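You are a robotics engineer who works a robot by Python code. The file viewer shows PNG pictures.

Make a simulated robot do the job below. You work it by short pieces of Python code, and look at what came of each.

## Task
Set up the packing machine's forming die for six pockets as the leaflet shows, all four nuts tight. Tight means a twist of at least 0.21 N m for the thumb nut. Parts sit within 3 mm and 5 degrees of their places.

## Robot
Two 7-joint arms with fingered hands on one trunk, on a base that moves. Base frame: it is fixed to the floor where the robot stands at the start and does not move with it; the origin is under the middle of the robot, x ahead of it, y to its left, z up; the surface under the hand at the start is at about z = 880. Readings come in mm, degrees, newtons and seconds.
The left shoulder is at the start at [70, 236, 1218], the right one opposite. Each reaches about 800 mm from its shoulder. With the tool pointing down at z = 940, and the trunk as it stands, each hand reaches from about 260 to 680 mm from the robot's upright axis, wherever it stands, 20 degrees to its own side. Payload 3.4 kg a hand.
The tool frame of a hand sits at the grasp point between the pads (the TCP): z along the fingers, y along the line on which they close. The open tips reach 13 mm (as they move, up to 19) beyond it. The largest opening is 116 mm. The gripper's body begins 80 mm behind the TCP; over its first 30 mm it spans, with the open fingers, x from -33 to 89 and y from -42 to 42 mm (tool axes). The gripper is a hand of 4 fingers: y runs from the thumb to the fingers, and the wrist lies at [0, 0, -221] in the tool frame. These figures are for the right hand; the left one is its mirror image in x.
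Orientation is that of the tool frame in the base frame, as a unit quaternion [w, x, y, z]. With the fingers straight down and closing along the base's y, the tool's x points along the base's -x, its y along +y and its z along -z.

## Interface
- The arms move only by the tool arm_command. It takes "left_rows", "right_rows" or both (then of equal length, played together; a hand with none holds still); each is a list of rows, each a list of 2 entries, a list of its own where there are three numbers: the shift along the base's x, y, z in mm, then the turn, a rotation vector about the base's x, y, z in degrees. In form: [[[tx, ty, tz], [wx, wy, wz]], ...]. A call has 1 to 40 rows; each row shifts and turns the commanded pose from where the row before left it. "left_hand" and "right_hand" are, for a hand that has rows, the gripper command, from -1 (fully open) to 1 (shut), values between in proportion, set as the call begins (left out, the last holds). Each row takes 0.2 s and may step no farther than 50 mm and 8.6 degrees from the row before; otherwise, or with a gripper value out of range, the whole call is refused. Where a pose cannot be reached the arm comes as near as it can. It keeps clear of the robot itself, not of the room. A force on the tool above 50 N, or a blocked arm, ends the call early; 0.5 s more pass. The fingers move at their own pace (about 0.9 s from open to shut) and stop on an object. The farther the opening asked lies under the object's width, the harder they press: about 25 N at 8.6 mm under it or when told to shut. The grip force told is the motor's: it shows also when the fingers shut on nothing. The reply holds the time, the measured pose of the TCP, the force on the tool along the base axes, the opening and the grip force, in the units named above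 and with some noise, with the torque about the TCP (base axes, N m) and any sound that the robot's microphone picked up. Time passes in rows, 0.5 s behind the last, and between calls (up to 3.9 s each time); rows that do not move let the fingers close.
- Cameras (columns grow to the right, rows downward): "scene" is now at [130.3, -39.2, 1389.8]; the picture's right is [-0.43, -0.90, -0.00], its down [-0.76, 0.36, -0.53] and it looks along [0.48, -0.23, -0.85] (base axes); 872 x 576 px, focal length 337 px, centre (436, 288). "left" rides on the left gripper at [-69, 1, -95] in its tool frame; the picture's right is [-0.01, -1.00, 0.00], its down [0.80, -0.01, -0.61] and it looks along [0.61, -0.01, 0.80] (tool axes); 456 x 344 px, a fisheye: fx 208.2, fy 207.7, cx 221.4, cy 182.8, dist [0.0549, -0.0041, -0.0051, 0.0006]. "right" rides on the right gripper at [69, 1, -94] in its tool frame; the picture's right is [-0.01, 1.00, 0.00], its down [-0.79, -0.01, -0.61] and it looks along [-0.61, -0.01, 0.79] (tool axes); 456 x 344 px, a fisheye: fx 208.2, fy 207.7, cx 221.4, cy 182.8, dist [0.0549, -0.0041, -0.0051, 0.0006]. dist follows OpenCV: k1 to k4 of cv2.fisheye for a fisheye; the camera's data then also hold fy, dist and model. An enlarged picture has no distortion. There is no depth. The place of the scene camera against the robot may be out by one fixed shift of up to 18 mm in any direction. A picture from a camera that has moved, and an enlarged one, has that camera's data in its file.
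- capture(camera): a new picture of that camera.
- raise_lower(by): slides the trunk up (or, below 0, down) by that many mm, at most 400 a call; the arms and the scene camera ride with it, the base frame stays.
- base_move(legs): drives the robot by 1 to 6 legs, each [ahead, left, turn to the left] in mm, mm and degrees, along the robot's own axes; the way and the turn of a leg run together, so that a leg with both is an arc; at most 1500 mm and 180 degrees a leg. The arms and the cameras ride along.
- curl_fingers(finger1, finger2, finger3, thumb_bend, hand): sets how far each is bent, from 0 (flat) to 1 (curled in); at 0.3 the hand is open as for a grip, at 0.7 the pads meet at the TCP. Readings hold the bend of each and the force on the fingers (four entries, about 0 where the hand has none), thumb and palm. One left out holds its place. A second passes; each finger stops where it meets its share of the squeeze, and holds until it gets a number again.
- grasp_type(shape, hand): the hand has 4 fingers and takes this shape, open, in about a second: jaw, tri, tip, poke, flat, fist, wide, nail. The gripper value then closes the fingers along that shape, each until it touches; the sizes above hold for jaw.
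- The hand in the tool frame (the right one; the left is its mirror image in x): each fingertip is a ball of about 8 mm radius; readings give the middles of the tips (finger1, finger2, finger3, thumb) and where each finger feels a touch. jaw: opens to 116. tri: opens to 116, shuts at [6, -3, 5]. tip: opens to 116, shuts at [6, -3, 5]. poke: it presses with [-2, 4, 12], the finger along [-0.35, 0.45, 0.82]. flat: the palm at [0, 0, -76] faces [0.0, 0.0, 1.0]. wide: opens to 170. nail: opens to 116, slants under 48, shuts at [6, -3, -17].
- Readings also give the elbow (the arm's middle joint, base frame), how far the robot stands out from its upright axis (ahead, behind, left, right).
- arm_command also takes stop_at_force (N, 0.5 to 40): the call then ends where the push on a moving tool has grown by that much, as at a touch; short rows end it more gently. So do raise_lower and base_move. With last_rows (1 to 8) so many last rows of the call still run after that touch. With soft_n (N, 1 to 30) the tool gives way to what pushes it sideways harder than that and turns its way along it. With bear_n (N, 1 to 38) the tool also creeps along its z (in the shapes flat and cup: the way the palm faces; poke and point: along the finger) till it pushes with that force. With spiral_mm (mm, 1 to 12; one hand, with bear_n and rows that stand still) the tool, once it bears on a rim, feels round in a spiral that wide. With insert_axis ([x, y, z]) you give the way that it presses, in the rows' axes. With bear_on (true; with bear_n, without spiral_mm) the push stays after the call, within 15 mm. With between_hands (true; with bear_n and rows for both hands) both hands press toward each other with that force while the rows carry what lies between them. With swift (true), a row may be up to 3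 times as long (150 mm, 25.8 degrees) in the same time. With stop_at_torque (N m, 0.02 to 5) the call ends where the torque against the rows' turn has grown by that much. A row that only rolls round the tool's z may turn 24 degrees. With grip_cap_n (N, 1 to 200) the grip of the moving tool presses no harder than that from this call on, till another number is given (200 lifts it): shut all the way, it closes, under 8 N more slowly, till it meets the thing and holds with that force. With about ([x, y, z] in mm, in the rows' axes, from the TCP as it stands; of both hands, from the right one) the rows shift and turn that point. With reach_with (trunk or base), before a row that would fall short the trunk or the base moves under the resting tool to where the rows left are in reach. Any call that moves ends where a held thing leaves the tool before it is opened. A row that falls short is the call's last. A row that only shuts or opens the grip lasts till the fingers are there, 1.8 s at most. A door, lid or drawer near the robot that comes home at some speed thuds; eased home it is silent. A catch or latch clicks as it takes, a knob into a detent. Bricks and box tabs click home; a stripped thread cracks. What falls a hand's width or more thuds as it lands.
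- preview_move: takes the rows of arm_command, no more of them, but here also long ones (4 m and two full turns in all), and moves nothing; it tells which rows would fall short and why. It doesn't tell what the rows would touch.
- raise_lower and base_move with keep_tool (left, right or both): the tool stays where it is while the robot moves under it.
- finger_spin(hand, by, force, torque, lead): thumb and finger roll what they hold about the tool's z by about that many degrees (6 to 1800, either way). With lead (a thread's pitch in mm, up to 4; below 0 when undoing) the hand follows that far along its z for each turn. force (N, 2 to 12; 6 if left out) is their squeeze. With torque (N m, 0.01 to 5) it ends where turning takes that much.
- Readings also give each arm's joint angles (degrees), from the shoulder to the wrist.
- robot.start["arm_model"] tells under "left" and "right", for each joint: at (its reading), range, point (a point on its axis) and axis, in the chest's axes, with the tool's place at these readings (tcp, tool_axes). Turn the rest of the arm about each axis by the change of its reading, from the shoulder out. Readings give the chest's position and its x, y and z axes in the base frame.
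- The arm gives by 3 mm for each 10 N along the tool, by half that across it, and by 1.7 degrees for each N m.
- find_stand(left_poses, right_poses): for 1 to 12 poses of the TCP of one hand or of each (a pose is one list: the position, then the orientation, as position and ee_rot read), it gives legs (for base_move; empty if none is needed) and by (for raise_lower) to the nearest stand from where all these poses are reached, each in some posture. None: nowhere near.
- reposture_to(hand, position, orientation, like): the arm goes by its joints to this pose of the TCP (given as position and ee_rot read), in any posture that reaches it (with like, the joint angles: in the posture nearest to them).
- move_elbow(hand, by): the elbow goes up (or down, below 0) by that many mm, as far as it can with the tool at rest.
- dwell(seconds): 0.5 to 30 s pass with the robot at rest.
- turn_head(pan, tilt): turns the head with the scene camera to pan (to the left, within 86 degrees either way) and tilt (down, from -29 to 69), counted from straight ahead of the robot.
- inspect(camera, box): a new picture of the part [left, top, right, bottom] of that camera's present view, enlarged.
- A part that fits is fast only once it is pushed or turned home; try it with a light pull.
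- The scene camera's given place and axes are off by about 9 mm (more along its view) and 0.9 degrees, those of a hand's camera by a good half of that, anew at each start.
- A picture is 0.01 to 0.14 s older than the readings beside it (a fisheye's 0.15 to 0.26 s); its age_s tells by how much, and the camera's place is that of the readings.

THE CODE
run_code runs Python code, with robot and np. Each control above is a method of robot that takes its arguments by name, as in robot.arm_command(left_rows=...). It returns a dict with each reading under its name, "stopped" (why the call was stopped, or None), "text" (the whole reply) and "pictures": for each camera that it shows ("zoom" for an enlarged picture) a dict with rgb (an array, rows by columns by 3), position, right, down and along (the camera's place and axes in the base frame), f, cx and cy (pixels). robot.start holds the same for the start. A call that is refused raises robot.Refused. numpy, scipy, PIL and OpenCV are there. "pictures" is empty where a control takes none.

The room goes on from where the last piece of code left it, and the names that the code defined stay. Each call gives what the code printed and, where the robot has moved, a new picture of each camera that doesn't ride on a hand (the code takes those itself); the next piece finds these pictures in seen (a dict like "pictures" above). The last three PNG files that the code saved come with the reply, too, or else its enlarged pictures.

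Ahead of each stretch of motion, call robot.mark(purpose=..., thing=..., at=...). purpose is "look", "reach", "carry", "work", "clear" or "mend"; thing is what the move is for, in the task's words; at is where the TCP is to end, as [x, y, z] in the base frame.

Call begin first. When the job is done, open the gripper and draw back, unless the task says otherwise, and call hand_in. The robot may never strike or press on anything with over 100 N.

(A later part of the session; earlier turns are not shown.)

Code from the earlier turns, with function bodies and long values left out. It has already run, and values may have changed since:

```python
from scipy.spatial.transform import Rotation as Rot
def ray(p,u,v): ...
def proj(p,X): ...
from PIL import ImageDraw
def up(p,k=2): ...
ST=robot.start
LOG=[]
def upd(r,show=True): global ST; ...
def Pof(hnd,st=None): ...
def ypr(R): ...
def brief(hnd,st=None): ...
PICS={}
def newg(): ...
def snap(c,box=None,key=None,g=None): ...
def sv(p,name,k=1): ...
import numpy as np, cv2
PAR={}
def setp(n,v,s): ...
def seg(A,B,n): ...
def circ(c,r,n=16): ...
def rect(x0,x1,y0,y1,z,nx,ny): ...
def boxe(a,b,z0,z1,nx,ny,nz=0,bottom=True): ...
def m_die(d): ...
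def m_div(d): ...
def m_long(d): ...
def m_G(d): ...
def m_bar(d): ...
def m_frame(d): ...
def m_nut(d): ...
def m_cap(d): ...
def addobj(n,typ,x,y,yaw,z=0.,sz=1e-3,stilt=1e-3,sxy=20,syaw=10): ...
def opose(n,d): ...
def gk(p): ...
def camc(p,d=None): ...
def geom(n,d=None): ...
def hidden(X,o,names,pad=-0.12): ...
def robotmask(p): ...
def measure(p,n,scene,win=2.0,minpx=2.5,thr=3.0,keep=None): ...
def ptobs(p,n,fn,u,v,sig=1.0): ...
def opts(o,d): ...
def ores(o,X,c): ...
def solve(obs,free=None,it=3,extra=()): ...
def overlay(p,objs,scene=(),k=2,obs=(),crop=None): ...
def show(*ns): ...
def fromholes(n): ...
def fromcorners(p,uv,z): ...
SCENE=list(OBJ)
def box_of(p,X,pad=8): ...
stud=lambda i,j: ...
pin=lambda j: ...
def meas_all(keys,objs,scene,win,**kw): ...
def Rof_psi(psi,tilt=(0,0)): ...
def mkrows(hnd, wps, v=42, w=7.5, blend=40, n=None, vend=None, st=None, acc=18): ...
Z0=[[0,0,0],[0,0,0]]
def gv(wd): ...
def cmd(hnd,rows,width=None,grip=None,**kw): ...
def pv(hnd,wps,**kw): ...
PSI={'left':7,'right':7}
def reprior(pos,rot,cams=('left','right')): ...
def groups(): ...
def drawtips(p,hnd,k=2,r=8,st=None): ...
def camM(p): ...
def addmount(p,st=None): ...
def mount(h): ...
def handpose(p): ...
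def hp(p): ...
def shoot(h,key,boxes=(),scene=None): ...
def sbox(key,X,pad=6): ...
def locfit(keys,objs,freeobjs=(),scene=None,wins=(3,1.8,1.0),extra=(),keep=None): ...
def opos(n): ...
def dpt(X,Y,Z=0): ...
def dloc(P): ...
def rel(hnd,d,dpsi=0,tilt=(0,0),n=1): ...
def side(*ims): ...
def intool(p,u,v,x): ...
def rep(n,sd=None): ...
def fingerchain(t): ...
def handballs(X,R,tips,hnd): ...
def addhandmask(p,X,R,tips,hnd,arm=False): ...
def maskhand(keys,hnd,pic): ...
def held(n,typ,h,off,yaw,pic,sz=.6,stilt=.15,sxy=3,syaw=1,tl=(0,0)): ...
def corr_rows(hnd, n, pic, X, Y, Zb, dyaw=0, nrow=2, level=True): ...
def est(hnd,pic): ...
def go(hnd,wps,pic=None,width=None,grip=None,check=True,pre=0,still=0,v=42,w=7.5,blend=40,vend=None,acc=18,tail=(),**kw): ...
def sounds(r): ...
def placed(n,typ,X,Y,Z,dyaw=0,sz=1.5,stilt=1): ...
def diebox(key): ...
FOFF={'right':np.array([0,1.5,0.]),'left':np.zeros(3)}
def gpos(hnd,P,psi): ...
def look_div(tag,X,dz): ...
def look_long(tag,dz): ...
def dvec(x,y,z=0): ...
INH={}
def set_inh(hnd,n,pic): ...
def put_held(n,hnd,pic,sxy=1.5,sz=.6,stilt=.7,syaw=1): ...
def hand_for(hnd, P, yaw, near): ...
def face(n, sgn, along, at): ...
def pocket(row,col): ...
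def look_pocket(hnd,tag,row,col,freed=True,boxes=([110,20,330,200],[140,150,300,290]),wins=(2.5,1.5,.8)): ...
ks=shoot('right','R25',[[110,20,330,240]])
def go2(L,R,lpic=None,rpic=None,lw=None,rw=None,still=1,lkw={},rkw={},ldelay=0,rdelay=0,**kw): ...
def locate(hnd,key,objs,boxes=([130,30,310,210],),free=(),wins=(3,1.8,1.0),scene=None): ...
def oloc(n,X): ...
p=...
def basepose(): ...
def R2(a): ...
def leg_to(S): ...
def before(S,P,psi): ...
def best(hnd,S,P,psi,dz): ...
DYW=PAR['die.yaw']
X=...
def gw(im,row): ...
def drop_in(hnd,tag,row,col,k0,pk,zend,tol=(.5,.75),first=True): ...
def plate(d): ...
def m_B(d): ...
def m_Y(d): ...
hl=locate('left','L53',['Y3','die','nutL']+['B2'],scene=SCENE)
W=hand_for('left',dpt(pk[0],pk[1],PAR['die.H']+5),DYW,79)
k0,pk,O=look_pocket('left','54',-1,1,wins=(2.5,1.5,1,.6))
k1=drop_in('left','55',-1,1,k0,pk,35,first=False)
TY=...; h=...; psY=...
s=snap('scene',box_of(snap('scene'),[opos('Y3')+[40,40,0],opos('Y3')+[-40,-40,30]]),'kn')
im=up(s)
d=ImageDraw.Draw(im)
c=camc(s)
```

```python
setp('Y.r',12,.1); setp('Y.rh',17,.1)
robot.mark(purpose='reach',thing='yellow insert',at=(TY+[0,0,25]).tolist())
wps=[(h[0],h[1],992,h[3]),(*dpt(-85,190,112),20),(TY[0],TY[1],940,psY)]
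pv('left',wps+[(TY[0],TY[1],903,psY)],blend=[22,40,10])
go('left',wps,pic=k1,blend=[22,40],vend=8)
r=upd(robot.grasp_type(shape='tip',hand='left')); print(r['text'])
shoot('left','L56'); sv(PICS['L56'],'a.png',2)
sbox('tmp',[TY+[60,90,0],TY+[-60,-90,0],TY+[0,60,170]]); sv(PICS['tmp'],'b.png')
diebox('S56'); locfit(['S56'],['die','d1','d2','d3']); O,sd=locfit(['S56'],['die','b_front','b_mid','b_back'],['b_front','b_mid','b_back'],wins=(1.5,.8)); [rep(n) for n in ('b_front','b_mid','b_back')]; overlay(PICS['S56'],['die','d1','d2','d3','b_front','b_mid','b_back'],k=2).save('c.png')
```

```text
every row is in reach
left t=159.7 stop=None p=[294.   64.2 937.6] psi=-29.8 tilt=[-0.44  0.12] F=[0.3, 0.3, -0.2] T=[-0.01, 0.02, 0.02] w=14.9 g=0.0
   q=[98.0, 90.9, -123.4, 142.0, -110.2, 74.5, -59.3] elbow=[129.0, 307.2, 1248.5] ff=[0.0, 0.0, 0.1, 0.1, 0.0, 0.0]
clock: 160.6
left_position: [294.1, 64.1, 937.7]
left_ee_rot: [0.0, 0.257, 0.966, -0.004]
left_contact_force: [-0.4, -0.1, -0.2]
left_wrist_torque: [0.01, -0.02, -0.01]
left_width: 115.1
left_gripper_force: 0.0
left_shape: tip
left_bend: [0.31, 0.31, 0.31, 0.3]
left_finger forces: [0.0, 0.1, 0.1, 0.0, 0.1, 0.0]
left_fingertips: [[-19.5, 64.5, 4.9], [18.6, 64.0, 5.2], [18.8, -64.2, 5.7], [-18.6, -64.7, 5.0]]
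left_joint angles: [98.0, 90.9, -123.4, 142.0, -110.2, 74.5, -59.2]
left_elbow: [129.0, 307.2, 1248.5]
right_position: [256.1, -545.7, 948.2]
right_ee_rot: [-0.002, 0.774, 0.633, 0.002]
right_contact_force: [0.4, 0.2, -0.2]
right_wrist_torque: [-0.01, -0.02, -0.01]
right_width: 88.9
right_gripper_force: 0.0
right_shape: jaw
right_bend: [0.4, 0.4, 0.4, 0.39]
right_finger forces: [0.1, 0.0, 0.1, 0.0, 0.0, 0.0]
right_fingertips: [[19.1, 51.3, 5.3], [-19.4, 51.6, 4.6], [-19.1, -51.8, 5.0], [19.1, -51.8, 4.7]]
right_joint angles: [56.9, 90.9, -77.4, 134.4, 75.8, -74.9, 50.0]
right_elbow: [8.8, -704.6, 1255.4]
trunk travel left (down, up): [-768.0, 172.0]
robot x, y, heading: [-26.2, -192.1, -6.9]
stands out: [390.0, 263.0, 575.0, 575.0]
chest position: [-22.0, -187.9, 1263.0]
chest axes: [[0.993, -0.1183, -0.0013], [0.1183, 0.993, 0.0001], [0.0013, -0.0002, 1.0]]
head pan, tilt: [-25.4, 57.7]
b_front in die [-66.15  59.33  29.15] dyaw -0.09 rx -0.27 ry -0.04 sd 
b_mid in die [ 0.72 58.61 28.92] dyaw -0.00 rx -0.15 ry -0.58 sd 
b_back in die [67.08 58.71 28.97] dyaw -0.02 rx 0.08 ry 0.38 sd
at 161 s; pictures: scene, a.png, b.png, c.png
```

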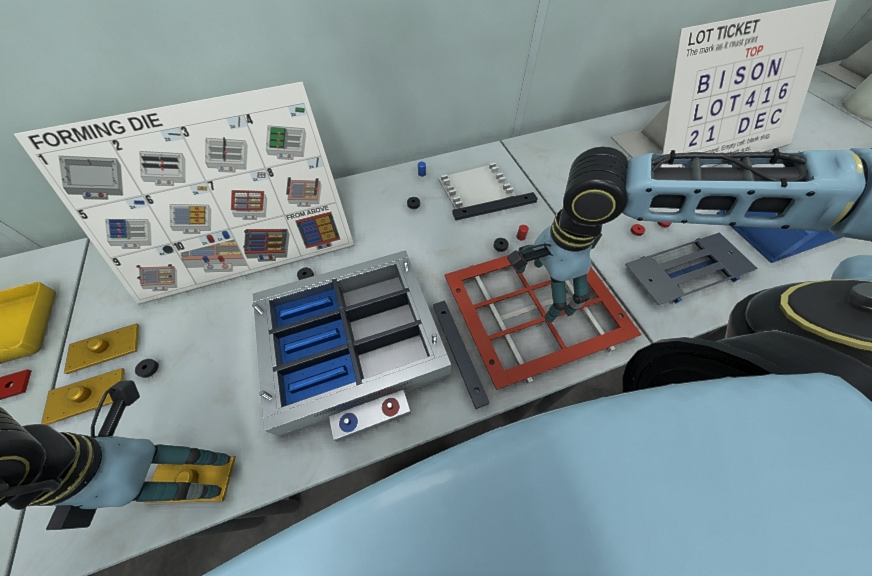

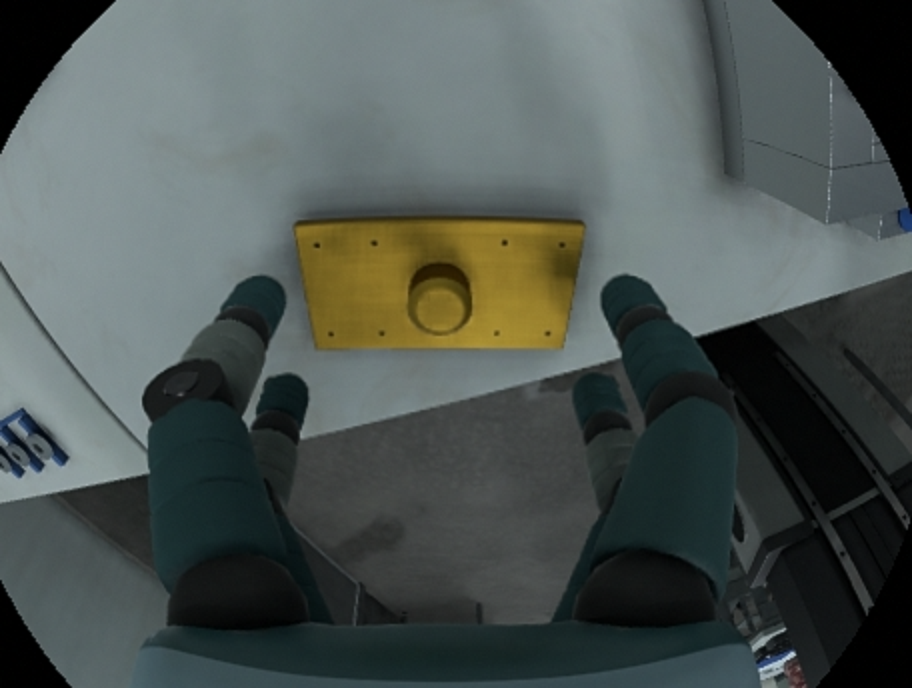

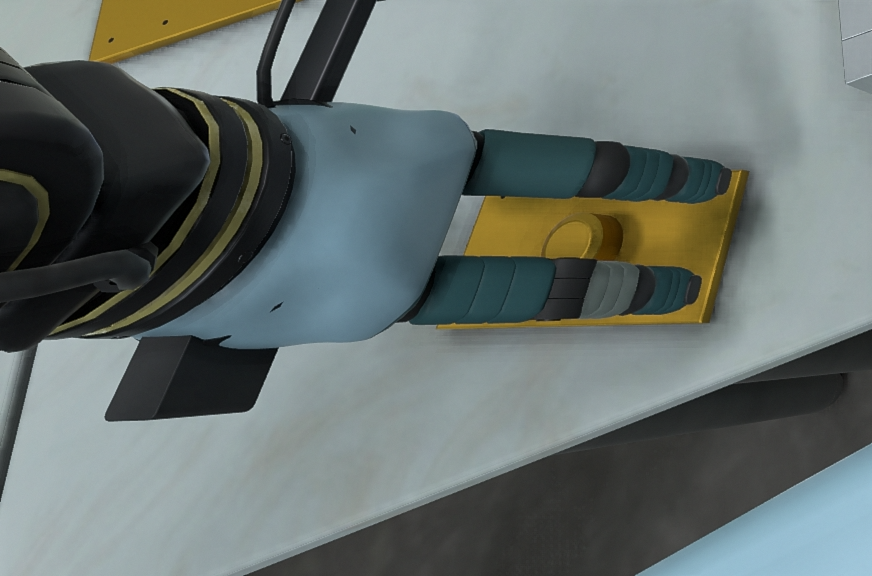

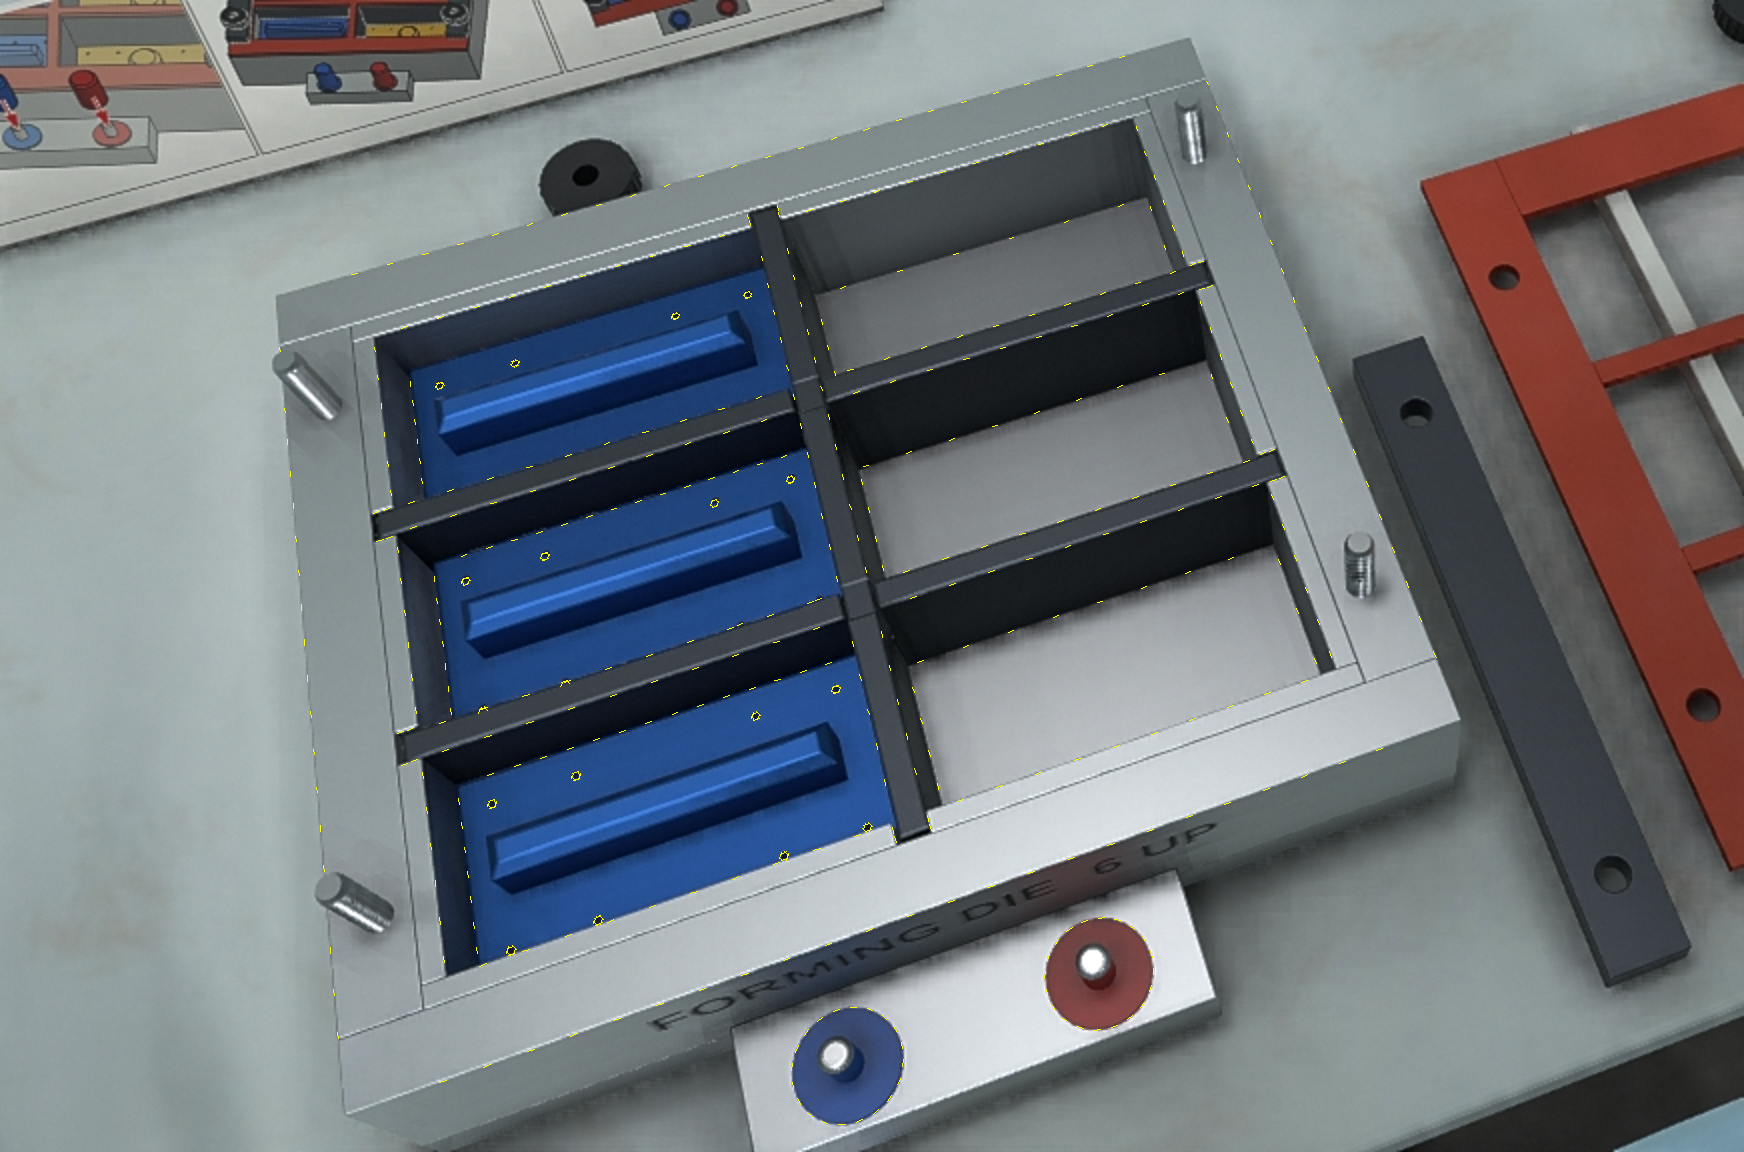

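```python
cmd('left',rel('left',[0,0,-14],n=3)+[Z0]*2,width=38); print(ST['left_fingertips'],ST['left_bend'])
hl=locate('left','L57',['Y3','die']); print(Rof_psi(psY).inv().apply(hl[:3]-TY),hl[3:]); sv(PICS['L57'],'a.png',2)
sbox('tmp',[TY+[60,90,0],TY+[-60,-90,0],TY+[0,60,140]]); sv(PICS['tmp'],'b.png')
```

```text
left t=162.2 stop=None p=[294.   64.8 923.6] psi=-29.8 tilt=[-0.44  0.12] F=[-0.7, 0.6, 0.1] T=[-0.01, -0.01, 0.01] w=38.6 g=0.1
   q=[96.1, 89.4, -124.6, 140.6, -112.4, 71.9, -58.4] elbow=[132.4, 305.3, 1250.9] ff=[0.0, 0.1, 0.0, 0.2, 0.0, 0.1]
[[-18.7, 25.2, 4.2], [19.7, 27.1, 4.3], [19.5, -26.5, 3.9], [-19.7, -25.4, 3.5]] [0.58, 0.57, 0.57, 0.57]
[ -0.52  -0.24 -45.76] [-29.87  -0.57   0.32]
at 162 s; pictures: scene, a.png, b.png
```

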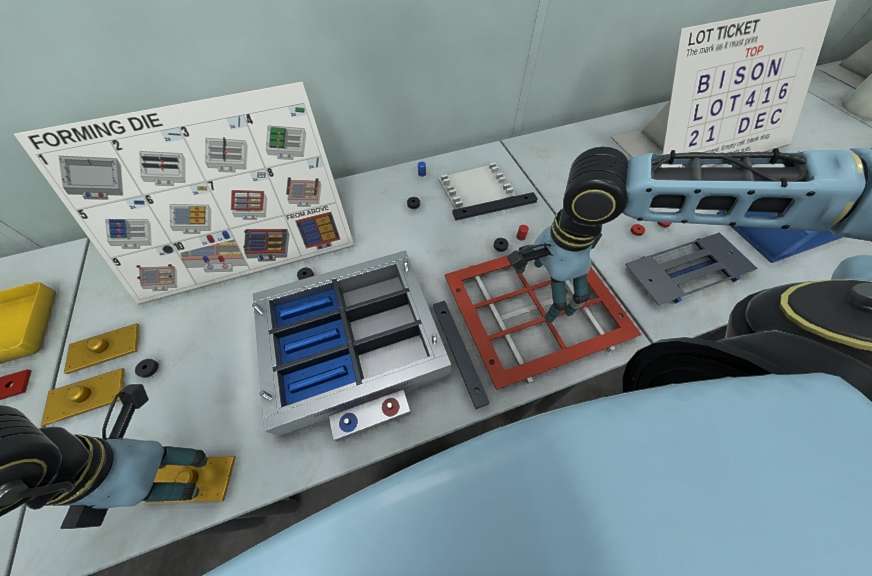

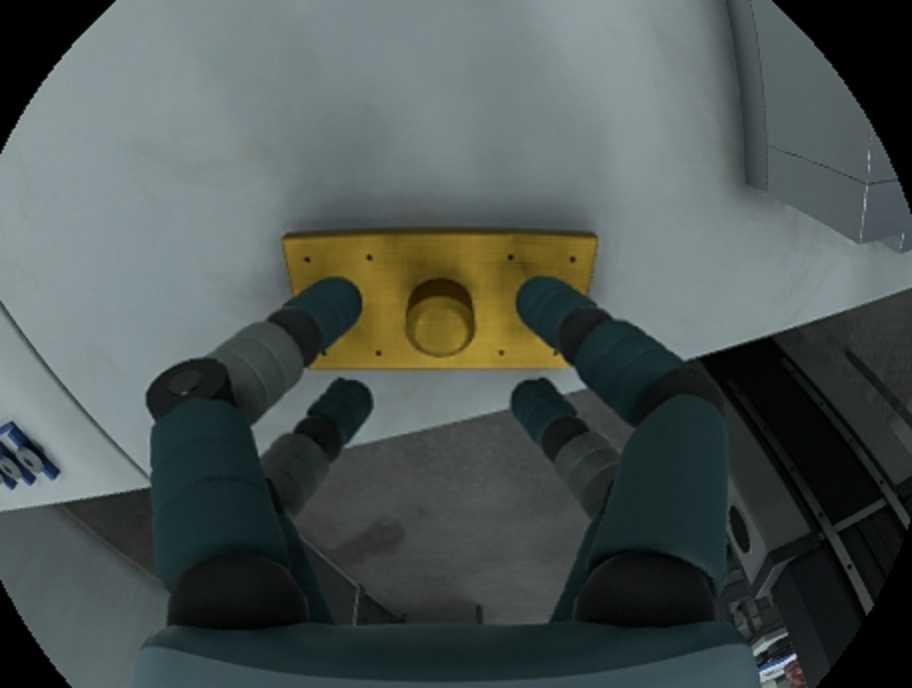

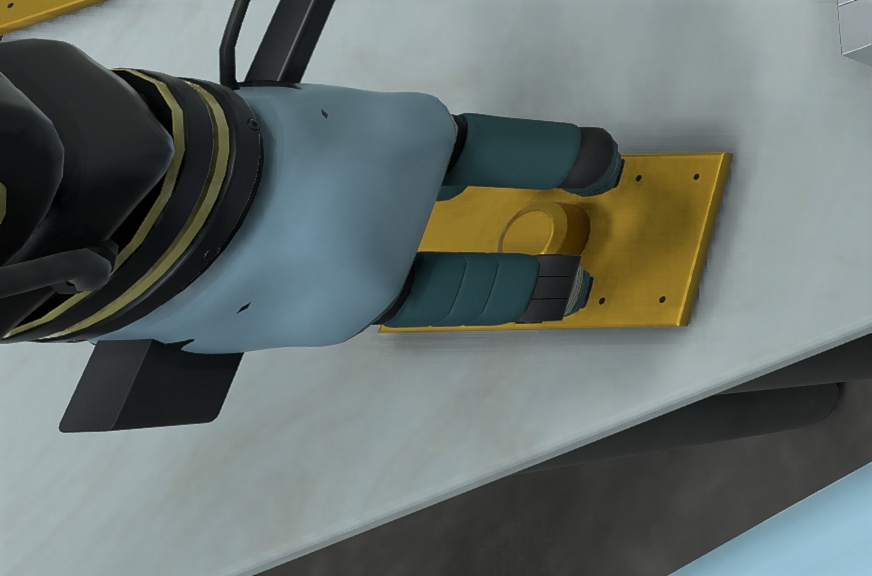

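```python
import inspect as _insp
import dis
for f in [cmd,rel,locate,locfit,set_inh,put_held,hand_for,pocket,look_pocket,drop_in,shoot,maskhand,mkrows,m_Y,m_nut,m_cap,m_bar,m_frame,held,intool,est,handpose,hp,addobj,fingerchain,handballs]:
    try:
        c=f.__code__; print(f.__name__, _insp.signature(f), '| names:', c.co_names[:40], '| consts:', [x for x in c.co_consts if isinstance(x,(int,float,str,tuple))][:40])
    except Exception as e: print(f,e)
pl=snap('left'); ps=snap('scene')
sv(pl,'a.png',2); sv(ps,'b.png',1)
print(SCENE); print(INH); print(TY,psY); print(PSI)
```

```text
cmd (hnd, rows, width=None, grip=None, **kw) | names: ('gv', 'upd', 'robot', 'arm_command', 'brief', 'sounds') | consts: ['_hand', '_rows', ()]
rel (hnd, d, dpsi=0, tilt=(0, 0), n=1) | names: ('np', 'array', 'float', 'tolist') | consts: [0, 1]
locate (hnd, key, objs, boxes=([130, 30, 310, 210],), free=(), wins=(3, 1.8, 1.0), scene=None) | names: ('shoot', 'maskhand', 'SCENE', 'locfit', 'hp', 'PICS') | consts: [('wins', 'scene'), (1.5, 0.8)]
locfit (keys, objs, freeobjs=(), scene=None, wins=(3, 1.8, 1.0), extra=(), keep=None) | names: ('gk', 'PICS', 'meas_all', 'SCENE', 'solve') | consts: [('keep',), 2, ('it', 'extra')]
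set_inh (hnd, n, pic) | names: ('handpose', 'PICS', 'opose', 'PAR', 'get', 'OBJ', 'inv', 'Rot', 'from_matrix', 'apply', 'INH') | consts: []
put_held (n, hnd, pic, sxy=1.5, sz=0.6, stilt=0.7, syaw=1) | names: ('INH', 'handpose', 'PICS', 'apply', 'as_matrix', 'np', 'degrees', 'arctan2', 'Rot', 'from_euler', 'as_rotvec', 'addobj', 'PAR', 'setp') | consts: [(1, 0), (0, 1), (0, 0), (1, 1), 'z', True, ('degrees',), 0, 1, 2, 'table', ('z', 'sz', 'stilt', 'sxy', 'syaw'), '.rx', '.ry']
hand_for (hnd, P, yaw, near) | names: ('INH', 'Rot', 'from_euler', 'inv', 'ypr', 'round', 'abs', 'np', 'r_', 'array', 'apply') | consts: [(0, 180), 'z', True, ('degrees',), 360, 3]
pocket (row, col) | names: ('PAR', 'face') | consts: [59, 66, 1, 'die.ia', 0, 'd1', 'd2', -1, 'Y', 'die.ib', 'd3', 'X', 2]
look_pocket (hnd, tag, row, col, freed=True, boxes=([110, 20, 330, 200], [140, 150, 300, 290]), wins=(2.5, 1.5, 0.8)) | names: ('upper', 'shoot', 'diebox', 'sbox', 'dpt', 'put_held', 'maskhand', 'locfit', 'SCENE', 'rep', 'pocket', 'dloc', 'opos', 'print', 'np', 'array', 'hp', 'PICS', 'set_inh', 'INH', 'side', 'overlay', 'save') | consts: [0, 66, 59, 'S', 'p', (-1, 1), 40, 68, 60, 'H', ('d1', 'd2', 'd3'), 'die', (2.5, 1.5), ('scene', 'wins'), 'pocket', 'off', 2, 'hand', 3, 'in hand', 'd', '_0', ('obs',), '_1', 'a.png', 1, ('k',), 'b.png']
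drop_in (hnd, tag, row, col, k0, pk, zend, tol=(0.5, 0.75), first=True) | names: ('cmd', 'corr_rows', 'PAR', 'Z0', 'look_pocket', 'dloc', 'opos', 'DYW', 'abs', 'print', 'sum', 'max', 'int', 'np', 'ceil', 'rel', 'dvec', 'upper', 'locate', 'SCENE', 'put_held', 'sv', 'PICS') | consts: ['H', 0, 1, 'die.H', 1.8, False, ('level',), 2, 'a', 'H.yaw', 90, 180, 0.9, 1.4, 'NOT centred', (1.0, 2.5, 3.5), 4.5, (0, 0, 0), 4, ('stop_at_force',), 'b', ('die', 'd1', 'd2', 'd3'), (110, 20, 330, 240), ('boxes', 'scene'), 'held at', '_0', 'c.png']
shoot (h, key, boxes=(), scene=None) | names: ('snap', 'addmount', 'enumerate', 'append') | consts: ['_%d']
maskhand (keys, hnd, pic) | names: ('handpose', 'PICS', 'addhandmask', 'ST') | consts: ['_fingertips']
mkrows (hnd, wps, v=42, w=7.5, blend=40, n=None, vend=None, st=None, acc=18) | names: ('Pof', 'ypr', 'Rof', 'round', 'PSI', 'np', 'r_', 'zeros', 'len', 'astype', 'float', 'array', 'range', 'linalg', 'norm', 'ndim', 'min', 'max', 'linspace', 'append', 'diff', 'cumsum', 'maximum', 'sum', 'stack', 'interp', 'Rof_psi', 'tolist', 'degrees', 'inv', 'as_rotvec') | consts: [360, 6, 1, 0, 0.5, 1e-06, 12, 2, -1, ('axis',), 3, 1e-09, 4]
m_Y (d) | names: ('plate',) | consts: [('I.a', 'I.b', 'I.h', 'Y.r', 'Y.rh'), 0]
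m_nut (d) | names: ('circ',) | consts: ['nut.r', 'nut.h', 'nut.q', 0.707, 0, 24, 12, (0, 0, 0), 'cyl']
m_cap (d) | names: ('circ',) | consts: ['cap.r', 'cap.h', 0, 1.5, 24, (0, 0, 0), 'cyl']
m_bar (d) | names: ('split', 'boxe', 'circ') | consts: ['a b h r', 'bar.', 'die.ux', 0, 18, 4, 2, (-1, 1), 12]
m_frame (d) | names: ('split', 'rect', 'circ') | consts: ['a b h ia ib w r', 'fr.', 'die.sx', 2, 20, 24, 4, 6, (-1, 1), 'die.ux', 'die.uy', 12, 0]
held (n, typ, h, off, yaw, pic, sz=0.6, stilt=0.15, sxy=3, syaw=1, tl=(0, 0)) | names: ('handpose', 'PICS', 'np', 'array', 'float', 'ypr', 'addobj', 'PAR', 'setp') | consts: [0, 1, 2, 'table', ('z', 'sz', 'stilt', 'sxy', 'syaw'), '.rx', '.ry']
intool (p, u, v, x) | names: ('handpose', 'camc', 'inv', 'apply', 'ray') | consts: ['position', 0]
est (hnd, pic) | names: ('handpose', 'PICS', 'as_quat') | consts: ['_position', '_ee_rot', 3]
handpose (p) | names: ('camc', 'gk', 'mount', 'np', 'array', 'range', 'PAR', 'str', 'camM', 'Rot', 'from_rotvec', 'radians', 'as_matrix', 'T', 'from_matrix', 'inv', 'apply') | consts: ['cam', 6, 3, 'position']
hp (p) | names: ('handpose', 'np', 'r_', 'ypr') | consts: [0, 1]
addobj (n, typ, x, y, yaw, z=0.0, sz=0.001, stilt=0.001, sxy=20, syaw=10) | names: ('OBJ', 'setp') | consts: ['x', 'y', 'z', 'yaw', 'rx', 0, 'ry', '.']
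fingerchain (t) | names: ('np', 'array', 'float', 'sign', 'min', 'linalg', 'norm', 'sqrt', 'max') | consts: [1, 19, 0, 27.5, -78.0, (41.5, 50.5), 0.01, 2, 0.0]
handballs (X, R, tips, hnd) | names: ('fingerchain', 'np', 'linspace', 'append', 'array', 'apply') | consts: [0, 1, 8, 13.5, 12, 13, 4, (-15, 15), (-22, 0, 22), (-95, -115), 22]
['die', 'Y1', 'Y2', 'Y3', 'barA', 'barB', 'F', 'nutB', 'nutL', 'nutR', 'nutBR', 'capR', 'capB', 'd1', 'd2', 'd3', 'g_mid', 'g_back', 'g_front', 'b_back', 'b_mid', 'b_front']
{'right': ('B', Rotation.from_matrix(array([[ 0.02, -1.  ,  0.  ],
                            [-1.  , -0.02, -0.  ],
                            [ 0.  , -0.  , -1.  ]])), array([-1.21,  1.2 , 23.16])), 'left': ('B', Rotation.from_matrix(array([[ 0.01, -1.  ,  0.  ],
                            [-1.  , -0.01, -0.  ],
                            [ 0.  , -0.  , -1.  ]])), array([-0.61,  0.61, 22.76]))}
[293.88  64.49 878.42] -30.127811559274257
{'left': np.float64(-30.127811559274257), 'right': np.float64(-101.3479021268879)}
at 162 s; pictures: a.png, b.png
```

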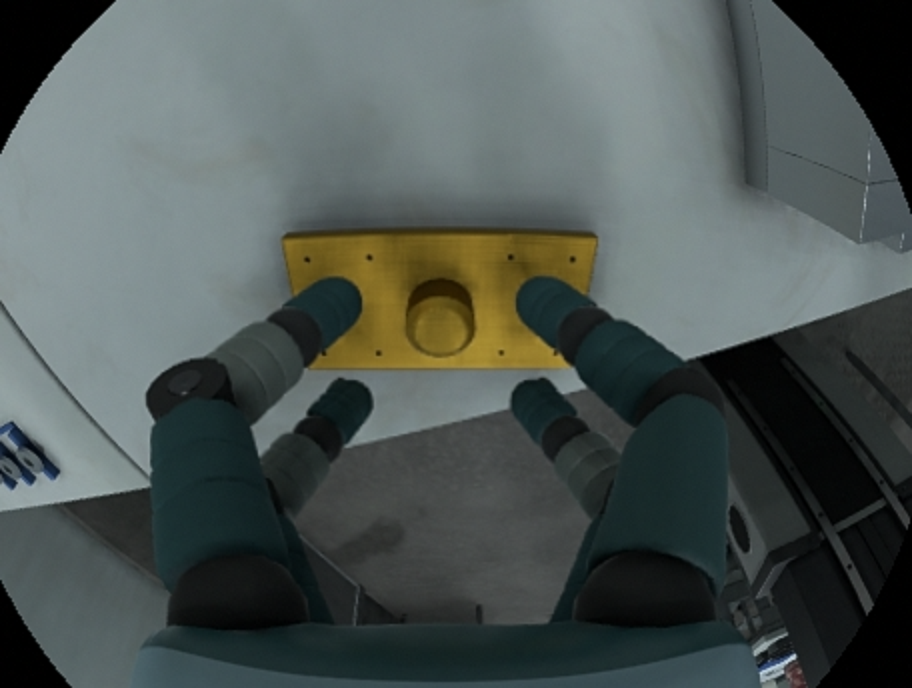

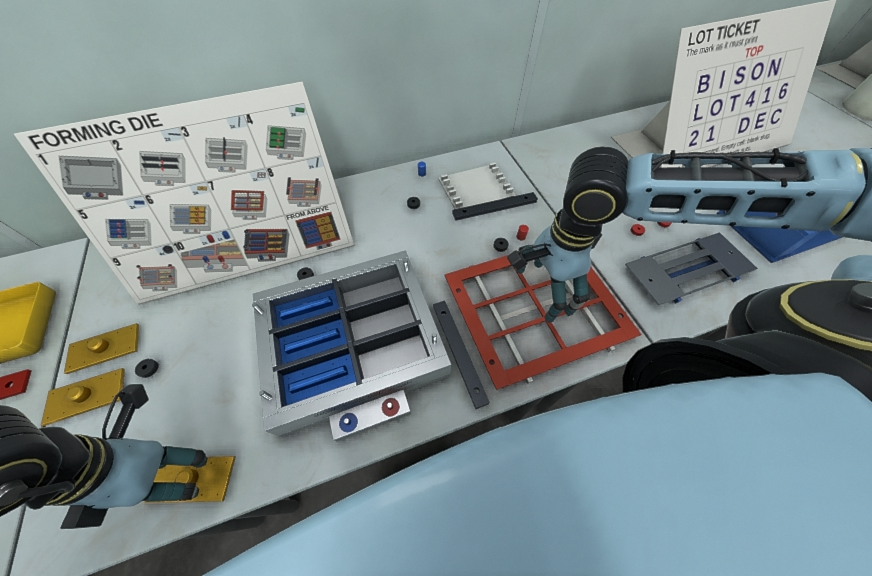

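```python
from PIL import ImageDraw
R=Rof_psi(-30,10,20); print(ypr(R), R.as_matrix().round(3))
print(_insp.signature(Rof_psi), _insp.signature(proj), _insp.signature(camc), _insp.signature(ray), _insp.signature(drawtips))
ks=shoot('left','L58',[[140,110,300,230]]); p=PICS[ks[1]]; print(ks,p['rgb'].shape)
X,Rh=handpose(PICS['L57']); 
im=up(p,2); dr=ImageDraw.Draw(im); c=camc(p); print(type(c))
for dz,col in ((0,'red'),(4,'yellow')):
    for t in ST['left_fingertips']:
        P=X+Rh.apply(np.array(t)+[0,0,dz]); 
        uv=np.ravel(proj(c,P)); d=np.linalg.norm(P-c['position']); rr=8*c['f']/d
        dr.ellipse([2*(uv[0]-rr),2*(uv[1]-rr),2*(uv[0]+rr),2*(uv[1]+rr)],outline=col)
im.save('a.png'); print(FOFF)
```

```text
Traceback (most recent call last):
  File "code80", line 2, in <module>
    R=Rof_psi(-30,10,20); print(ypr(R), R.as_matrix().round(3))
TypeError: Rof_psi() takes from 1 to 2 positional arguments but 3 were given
at 162 s; pictures: none, as the robot has not moved
```

```python
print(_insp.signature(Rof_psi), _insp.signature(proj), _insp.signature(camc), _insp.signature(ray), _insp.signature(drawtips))
R=Rof_psi(-30,(10,20)); print(ypr(R), R.as_matrix().round(3))
print((Rot.from_rotvec(np.radians([10,20,0]))*Rof_psi(-30)).as_matrix().round(3))
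dis.dis(ypr)
ks=shoot('left','L58',[[140,110,300,230]]); p=PICS[ks[1]]; print(ks,p['rgb'].shape)
X,Rh=handpose(PICS['L57']); 
im=up(p,2); dr=ImageDraw.Draw(im); c=camc(p); print(type(c))
for dz,col in ((0,'red'),(4,'yellow')):
    for t in ST['left_fingertips']:
        P=X+Rh.apply(np.array(t)+[0,0,dz]); 
        uv=np.ravel(proj(c,P)); d=np.linalg.norm(P-c['position']); rr=8*c['f']/d
        dr.ellipse([2*(uv[0]-rr),2*(uv[1]-rr),2*(uv[0]+rr),2*(uv[1]+rr)],outline=col)
im.save('a.png'); print(FOFF)
```

```text
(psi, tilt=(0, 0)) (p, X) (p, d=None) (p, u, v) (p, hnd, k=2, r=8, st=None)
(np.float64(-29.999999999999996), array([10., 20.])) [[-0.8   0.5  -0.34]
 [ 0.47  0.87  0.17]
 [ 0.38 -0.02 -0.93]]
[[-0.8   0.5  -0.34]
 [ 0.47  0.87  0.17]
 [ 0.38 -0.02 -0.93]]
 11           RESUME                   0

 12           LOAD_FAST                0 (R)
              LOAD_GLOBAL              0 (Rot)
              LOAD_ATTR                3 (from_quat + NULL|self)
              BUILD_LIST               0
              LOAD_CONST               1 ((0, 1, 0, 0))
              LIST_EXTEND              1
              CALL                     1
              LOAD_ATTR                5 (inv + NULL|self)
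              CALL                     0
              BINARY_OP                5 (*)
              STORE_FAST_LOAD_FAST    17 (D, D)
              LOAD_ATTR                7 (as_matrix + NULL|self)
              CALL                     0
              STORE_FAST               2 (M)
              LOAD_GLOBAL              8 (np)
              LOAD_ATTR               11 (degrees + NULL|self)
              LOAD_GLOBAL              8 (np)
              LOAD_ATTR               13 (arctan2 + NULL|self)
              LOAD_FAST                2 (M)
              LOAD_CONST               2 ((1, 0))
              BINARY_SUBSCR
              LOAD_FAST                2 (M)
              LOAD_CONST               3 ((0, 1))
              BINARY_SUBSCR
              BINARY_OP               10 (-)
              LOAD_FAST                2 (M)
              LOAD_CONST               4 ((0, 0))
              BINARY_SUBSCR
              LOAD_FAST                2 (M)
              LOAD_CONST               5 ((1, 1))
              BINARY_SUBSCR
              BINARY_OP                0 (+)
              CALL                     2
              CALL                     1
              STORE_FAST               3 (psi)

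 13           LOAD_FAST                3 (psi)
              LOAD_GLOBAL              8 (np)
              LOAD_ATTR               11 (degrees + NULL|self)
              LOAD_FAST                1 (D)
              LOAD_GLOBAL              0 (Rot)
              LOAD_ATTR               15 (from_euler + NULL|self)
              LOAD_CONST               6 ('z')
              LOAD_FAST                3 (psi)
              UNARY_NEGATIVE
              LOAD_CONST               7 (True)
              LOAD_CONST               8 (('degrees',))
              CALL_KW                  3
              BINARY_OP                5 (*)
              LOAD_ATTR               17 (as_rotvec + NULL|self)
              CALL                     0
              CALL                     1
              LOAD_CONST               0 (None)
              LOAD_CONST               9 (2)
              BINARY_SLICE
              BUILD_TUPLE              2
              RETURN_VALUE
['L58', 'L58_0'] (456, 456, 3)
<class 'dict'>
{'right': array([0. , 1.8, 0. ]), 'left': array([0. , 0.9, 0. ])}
at 162 s; pictures: a.png
```

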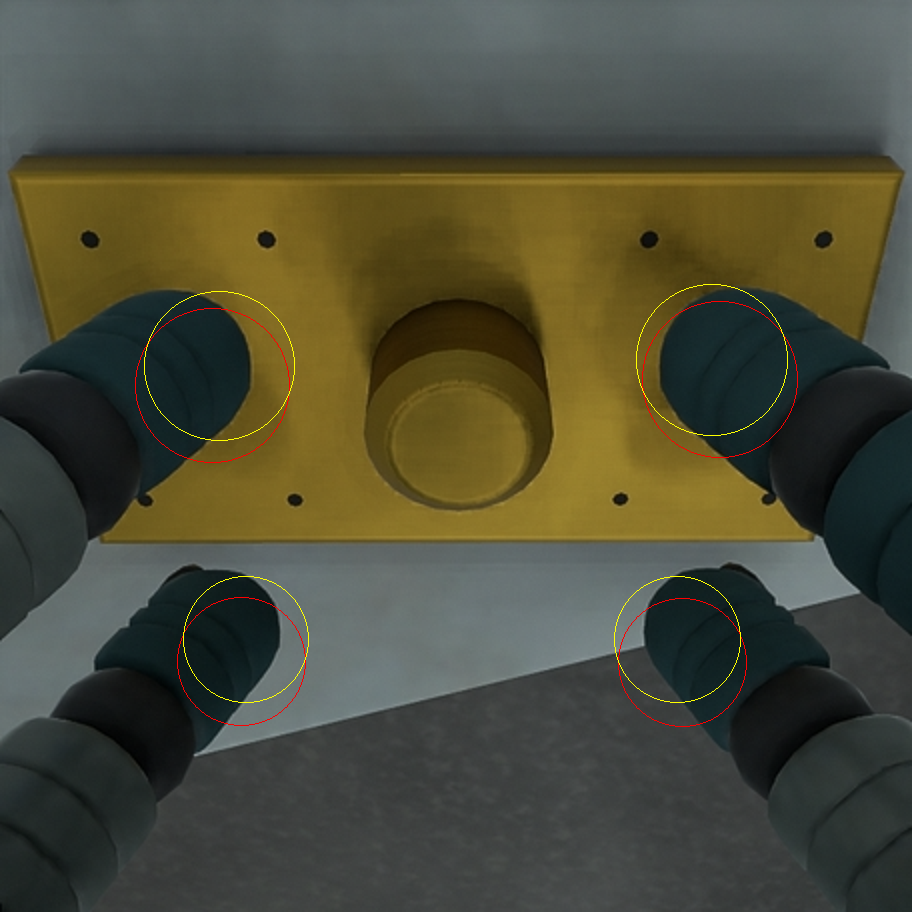

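```python
def tiltR(psi,th): return Rof_psi(psi)*Rot.from_euler('y',th,degrees=True)
def pwp(hnd,P,psi,th,sd):
    R=tiltR(psi,th); T=np.array(P,float)-R.apply([sd*19,FOFF[hnd][1],8.5]); y=ypr(R); ps=y[0]+360*round((psi-y[0])/360)
    return (*T,ps,*y[1])
def pinchpt(pic,hnd,sd):
    X,R=handpose(PICS[pic]); return X+R.apply([sd*19,FOFF[hnd][1],8.5])
def chk(hnd,wps,**kw):
    rows=mkrows(hnd,wps,**kw); 
    # preview in long rows when there are too many
    t=robot.preview_move(**{hnd+'_rows':rows[:40]})['text']; print(len(rows),t[:420].replace('\n',' | '))
w0=pwp('left',TY+[0,0,17.5],psY,25,-1); print(np.round(w0,1))
pk=pocket(-1,-1); print(pk)
w1=pwp('left',TY+[0,0,105],psY+4,25,-1); w2=pwp('left',dpt(-66,40,112),DYW,25,-1); w3=pwp('left',dpt(pk[0],pk[1],85),DYW,25,-1); w4=pwp('left',dpt(pk[0],pk[1],50),DYW,25,-1)
chk('left',[w0,w1,w2,w3,w4],blend=5)
for nm,row in (('Y2',0),('Y1',1)):
    P=opos(nm); ps=PAR[nm+'.yaw']; pk=pocket(row,-1); print(nm,P,ps,pk)
    for th,sd in ((-25,1),(25,-1)):
        print(th); chk('left',[pwp('left',P+[0,0,60],ps,th,sd),pwp('left',P+[0,0,17.5],ps,th,sd),pwp('left',P+[0,0,110],ps,th,sd),pwp('left',dpt(pk[0],pk[1],110),DYW,th,sd),pwp('left',dpt(pk[0],pk[1],50),DYW,th,sd)],blend=5,v=49,acc=49)
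```

```text
[281.6  70.5 911.7 -30.1  12.5  21.6]
(np.float64(-66.06237611430592), np.float64(-59.11339968835786), np.float64(58.10592697511031), np.float64(110.02821705744867))
17 every row is in reach | left fingertips at the last pose, as now bent (base frame): [[302.0, -244.0, 933.0], [269.0, -236.0, 949.0], [258.0, -287.0, 949.0], [292.0, -293.0, 933.0]]
Y2 [509.06 191.33 878.42] -10.38629830032505 (np.float64(0.20469963572903538), np.float64(-59.14596922194347), np.float64(58.72849525408809), np.float64(109.96307799027745))
-25
20 every row is in reach | left fingertips at the last pose, as now bent (base frame): [[397.0, -264.0, 949.0], [363.0, -256.0, 933.0], [353.0, -307.0, 933.0], [387.0, -313.0, 949.0]]
25
20 every row is in reach | left fingertips at the last pose, as now bent (base frame): [[367.0, -257.0, 933.0], [334.0, -249.0, 949.0], [323.0, -300.0, 949.0], [357.0, -306.0, 933.0]]
Y1 [587.37 159.9  878.42] -9.17590266773998 (np.float64(66.26701604862131), np.float64(-59.17853875552907), np.float64(57.696647106479546), np.float64(109.89793892310625))
-25
21 every row is in reach | left fingertips at the last pose, as now bent (base frame): [[461.0, -277.0, 949.0], [428.0, -269.0, 933.0], [417.0, -320.0, 933.0], [451.0, -326.0, 949.0]]
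25
21 left hand would fall short: row 6, 7 (row 6: the arm is stretched; short by 11.0 mm and 1.0 degrees; another posture of the arm reaches the last pose; with reach_with the robot looks for a place from which the rows are in reach) | left fingertips at the last pose, as now bent (base frame): [[432.0, -271.0, 933.0], [398.0, -263.0, 949.0], [388.0, -314.0, 949.0], [422.0, -320.0, 933.0]]
at 162 s; pictures: scene
```

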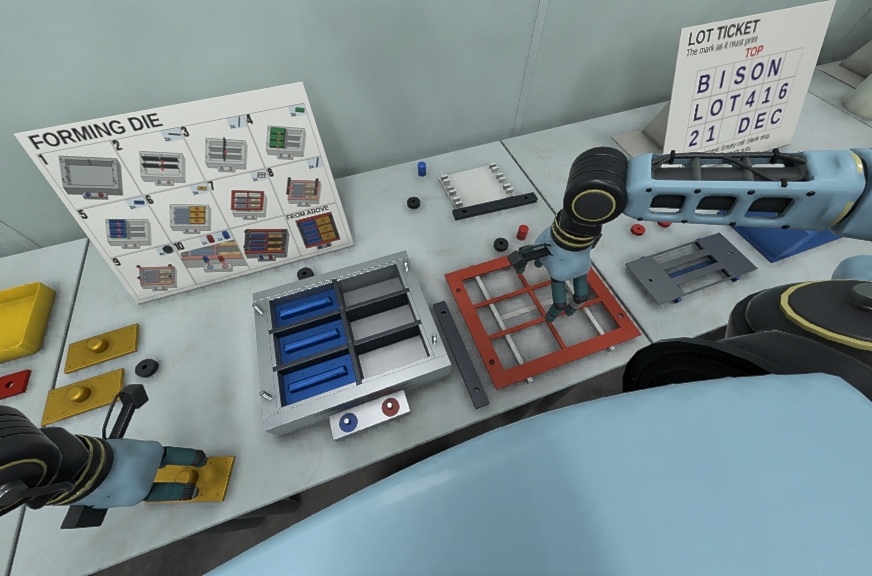

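```python
robot.mark(purpose='reach',thing='yellow insert',at=[float(v) for v in w0[:3]])
w=pwp('left',TY+[0,0,17.5+5],psY,25,-1)
go('left',[w],pic='L57',still=2)
h=locate('left','L59',['Y3'],boxes=[[110,60,330,240]]); print(h)
print('pinch pt in Y3', oloc('Y3',pinchpt('L59','left',-1)))
side(overlay(PICS['L59_0'],['Y3'],SCENE),up(PICS['L59'],2)).save('a.png')
```

```text
left t=164.0 stop=None p=[281.8  71.5 915.6] psi=-30.2 tilt=[12.74 21.56] F=[-0.4, -0.5, 0.9] T=[0.0, -0.01, 0.0] w=38.4 g=0.0
   q=[93.0, 67.4, -122.8, 124.5, -92.5, 85.5, -56.6] elbow=[229.2, 266.9, 1253.0] ff=[0.0, 0.1, 0.0, 0.0, 0.0, 0.0]
[281.9   69.41 916.03 -30.22  12.66  21.54]
pinch pt in Y3 [ 0.8  -0.86 21.88]
at 164 s; pictures: scene, a.png
```

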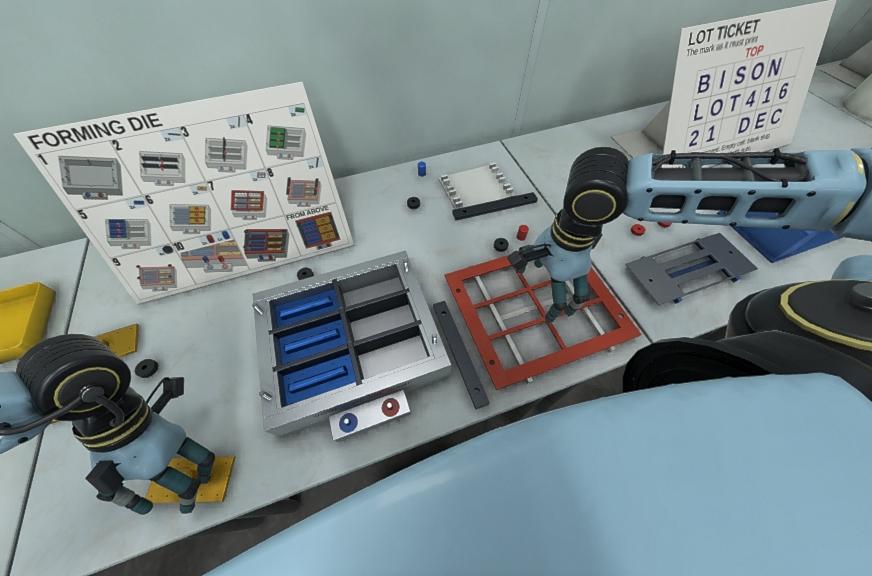

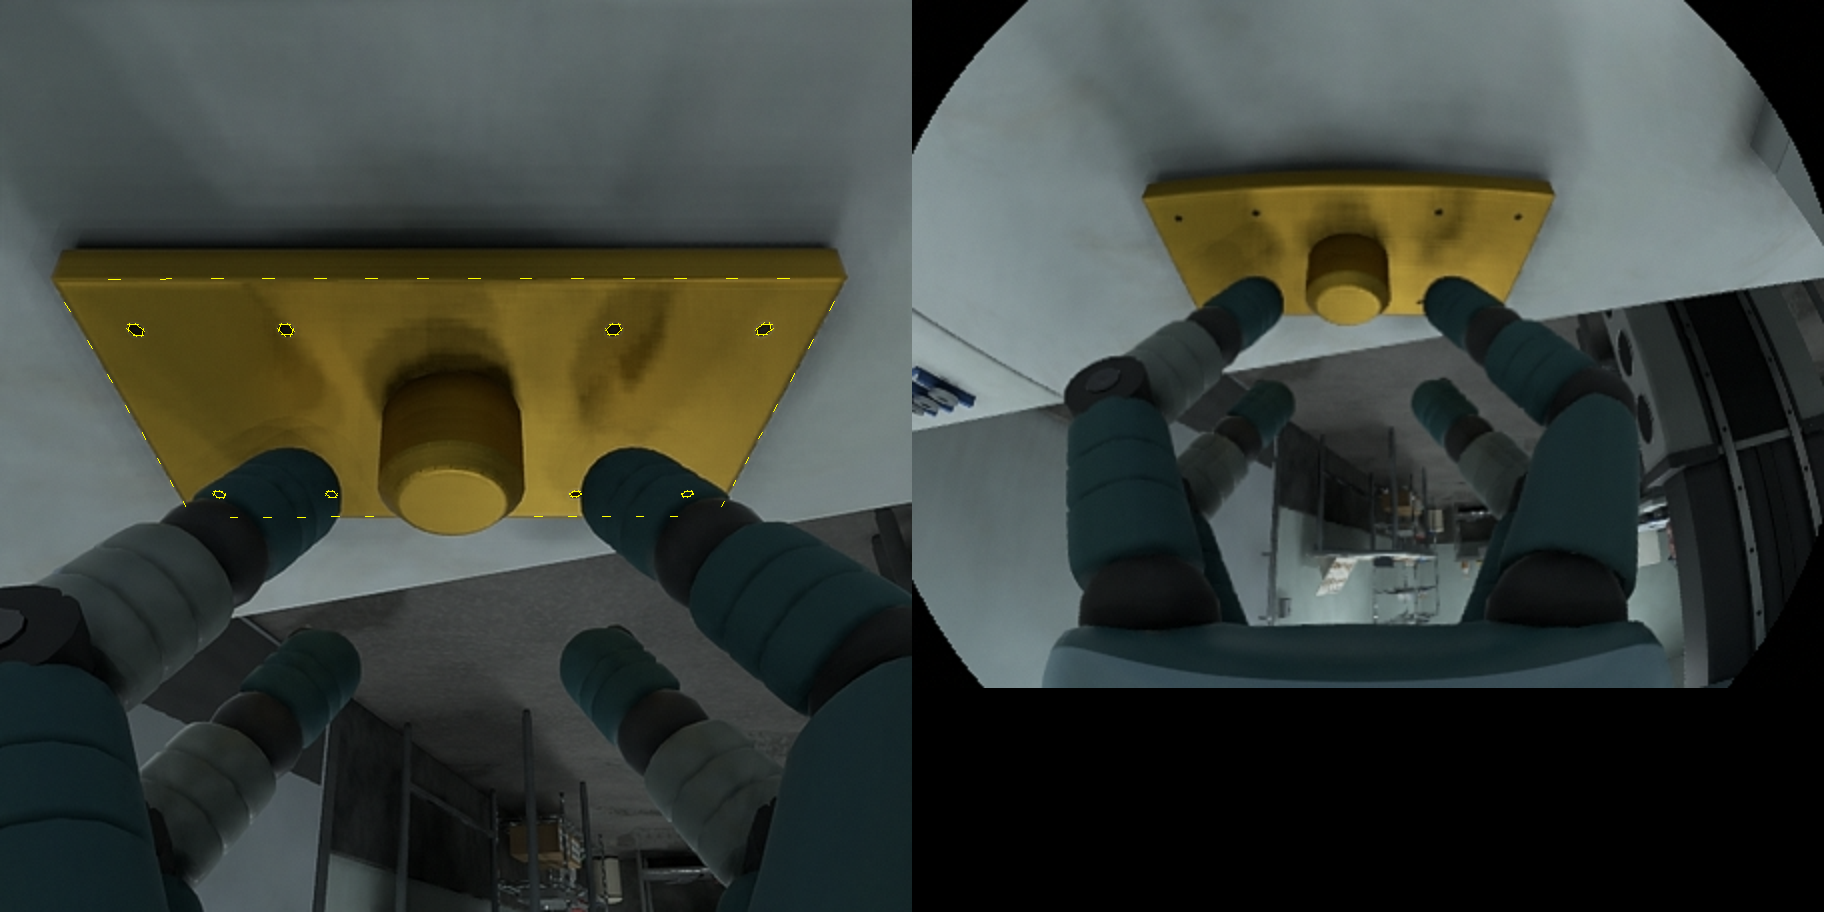

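```python
d=opos('Y3')+[0,0,17.3]-pinchpt('L59','left',-1); print(d)
cmd('left',rel('left',d,0,n=1)+[Z0])
r=cmd('left',[Z0]*4,width=6)
print(r['left_fingertips'],r['left_finger forces'])
h=locate('left','L60',['Y3'],boxes=[[110,60,330,240]]); print(h)
print('pinch pt in Y3', oloc('Y3',pinchpt('L60','left',-1)))
side(overlay(PICS['L60_0'],['Y3'],SCENE),up(PICS['L60'],2)).save('a.png')
```

```text
[-0.26  1.14 -4.58]
left t=164.6 stop=None p=[278.9  72.1 912.5] psi=-30.2 tilt=[12.74 21.56] F=[-0.1, -0.6, 1.1] T=[0.0, 0.01, -0.03] w=38.4 g=0.1
   q=[92.5, 67.4, -123.0, 124.2, -93.0, 84.9, -56.8] elbow=[227.5, 264.1, 1252.6] ff=[0.0, 0.1, 0.1, 0.1, 0.0, 0.0]
left t=166.4 stop=None p=[278.6  72.2 912.2] psi=-30.2 tilt=[12.74 21.56] F=[-0.5, -0.6, -0.2] T=[0.01, -0.02, -0.02] w=14.4 g=14.3
   q=[92.4, 67.4, -123.1, 124.2, -93.1, 84.9, -56.8] elbow=[227.5, 264.1, 1252.6] ff=[14.0, 0.1, 0.0, 0.1, 14.1, 0.1]
[[-18.7, 18.3, 5.1], [18.5, 6.6, 1.9], [19.1, -5.4, 1.4], [-19.3, -16.6, 4.7]] [14.0, 0.1, 0.0, 0.1, 14.1, 0.1]
[280.65  71.03 911.42 -30.33  12.69  21.48]
pinch pt in Y3 [-1.08 -0.1  17.28]
at 166 s; pictures: scene, a.png
```

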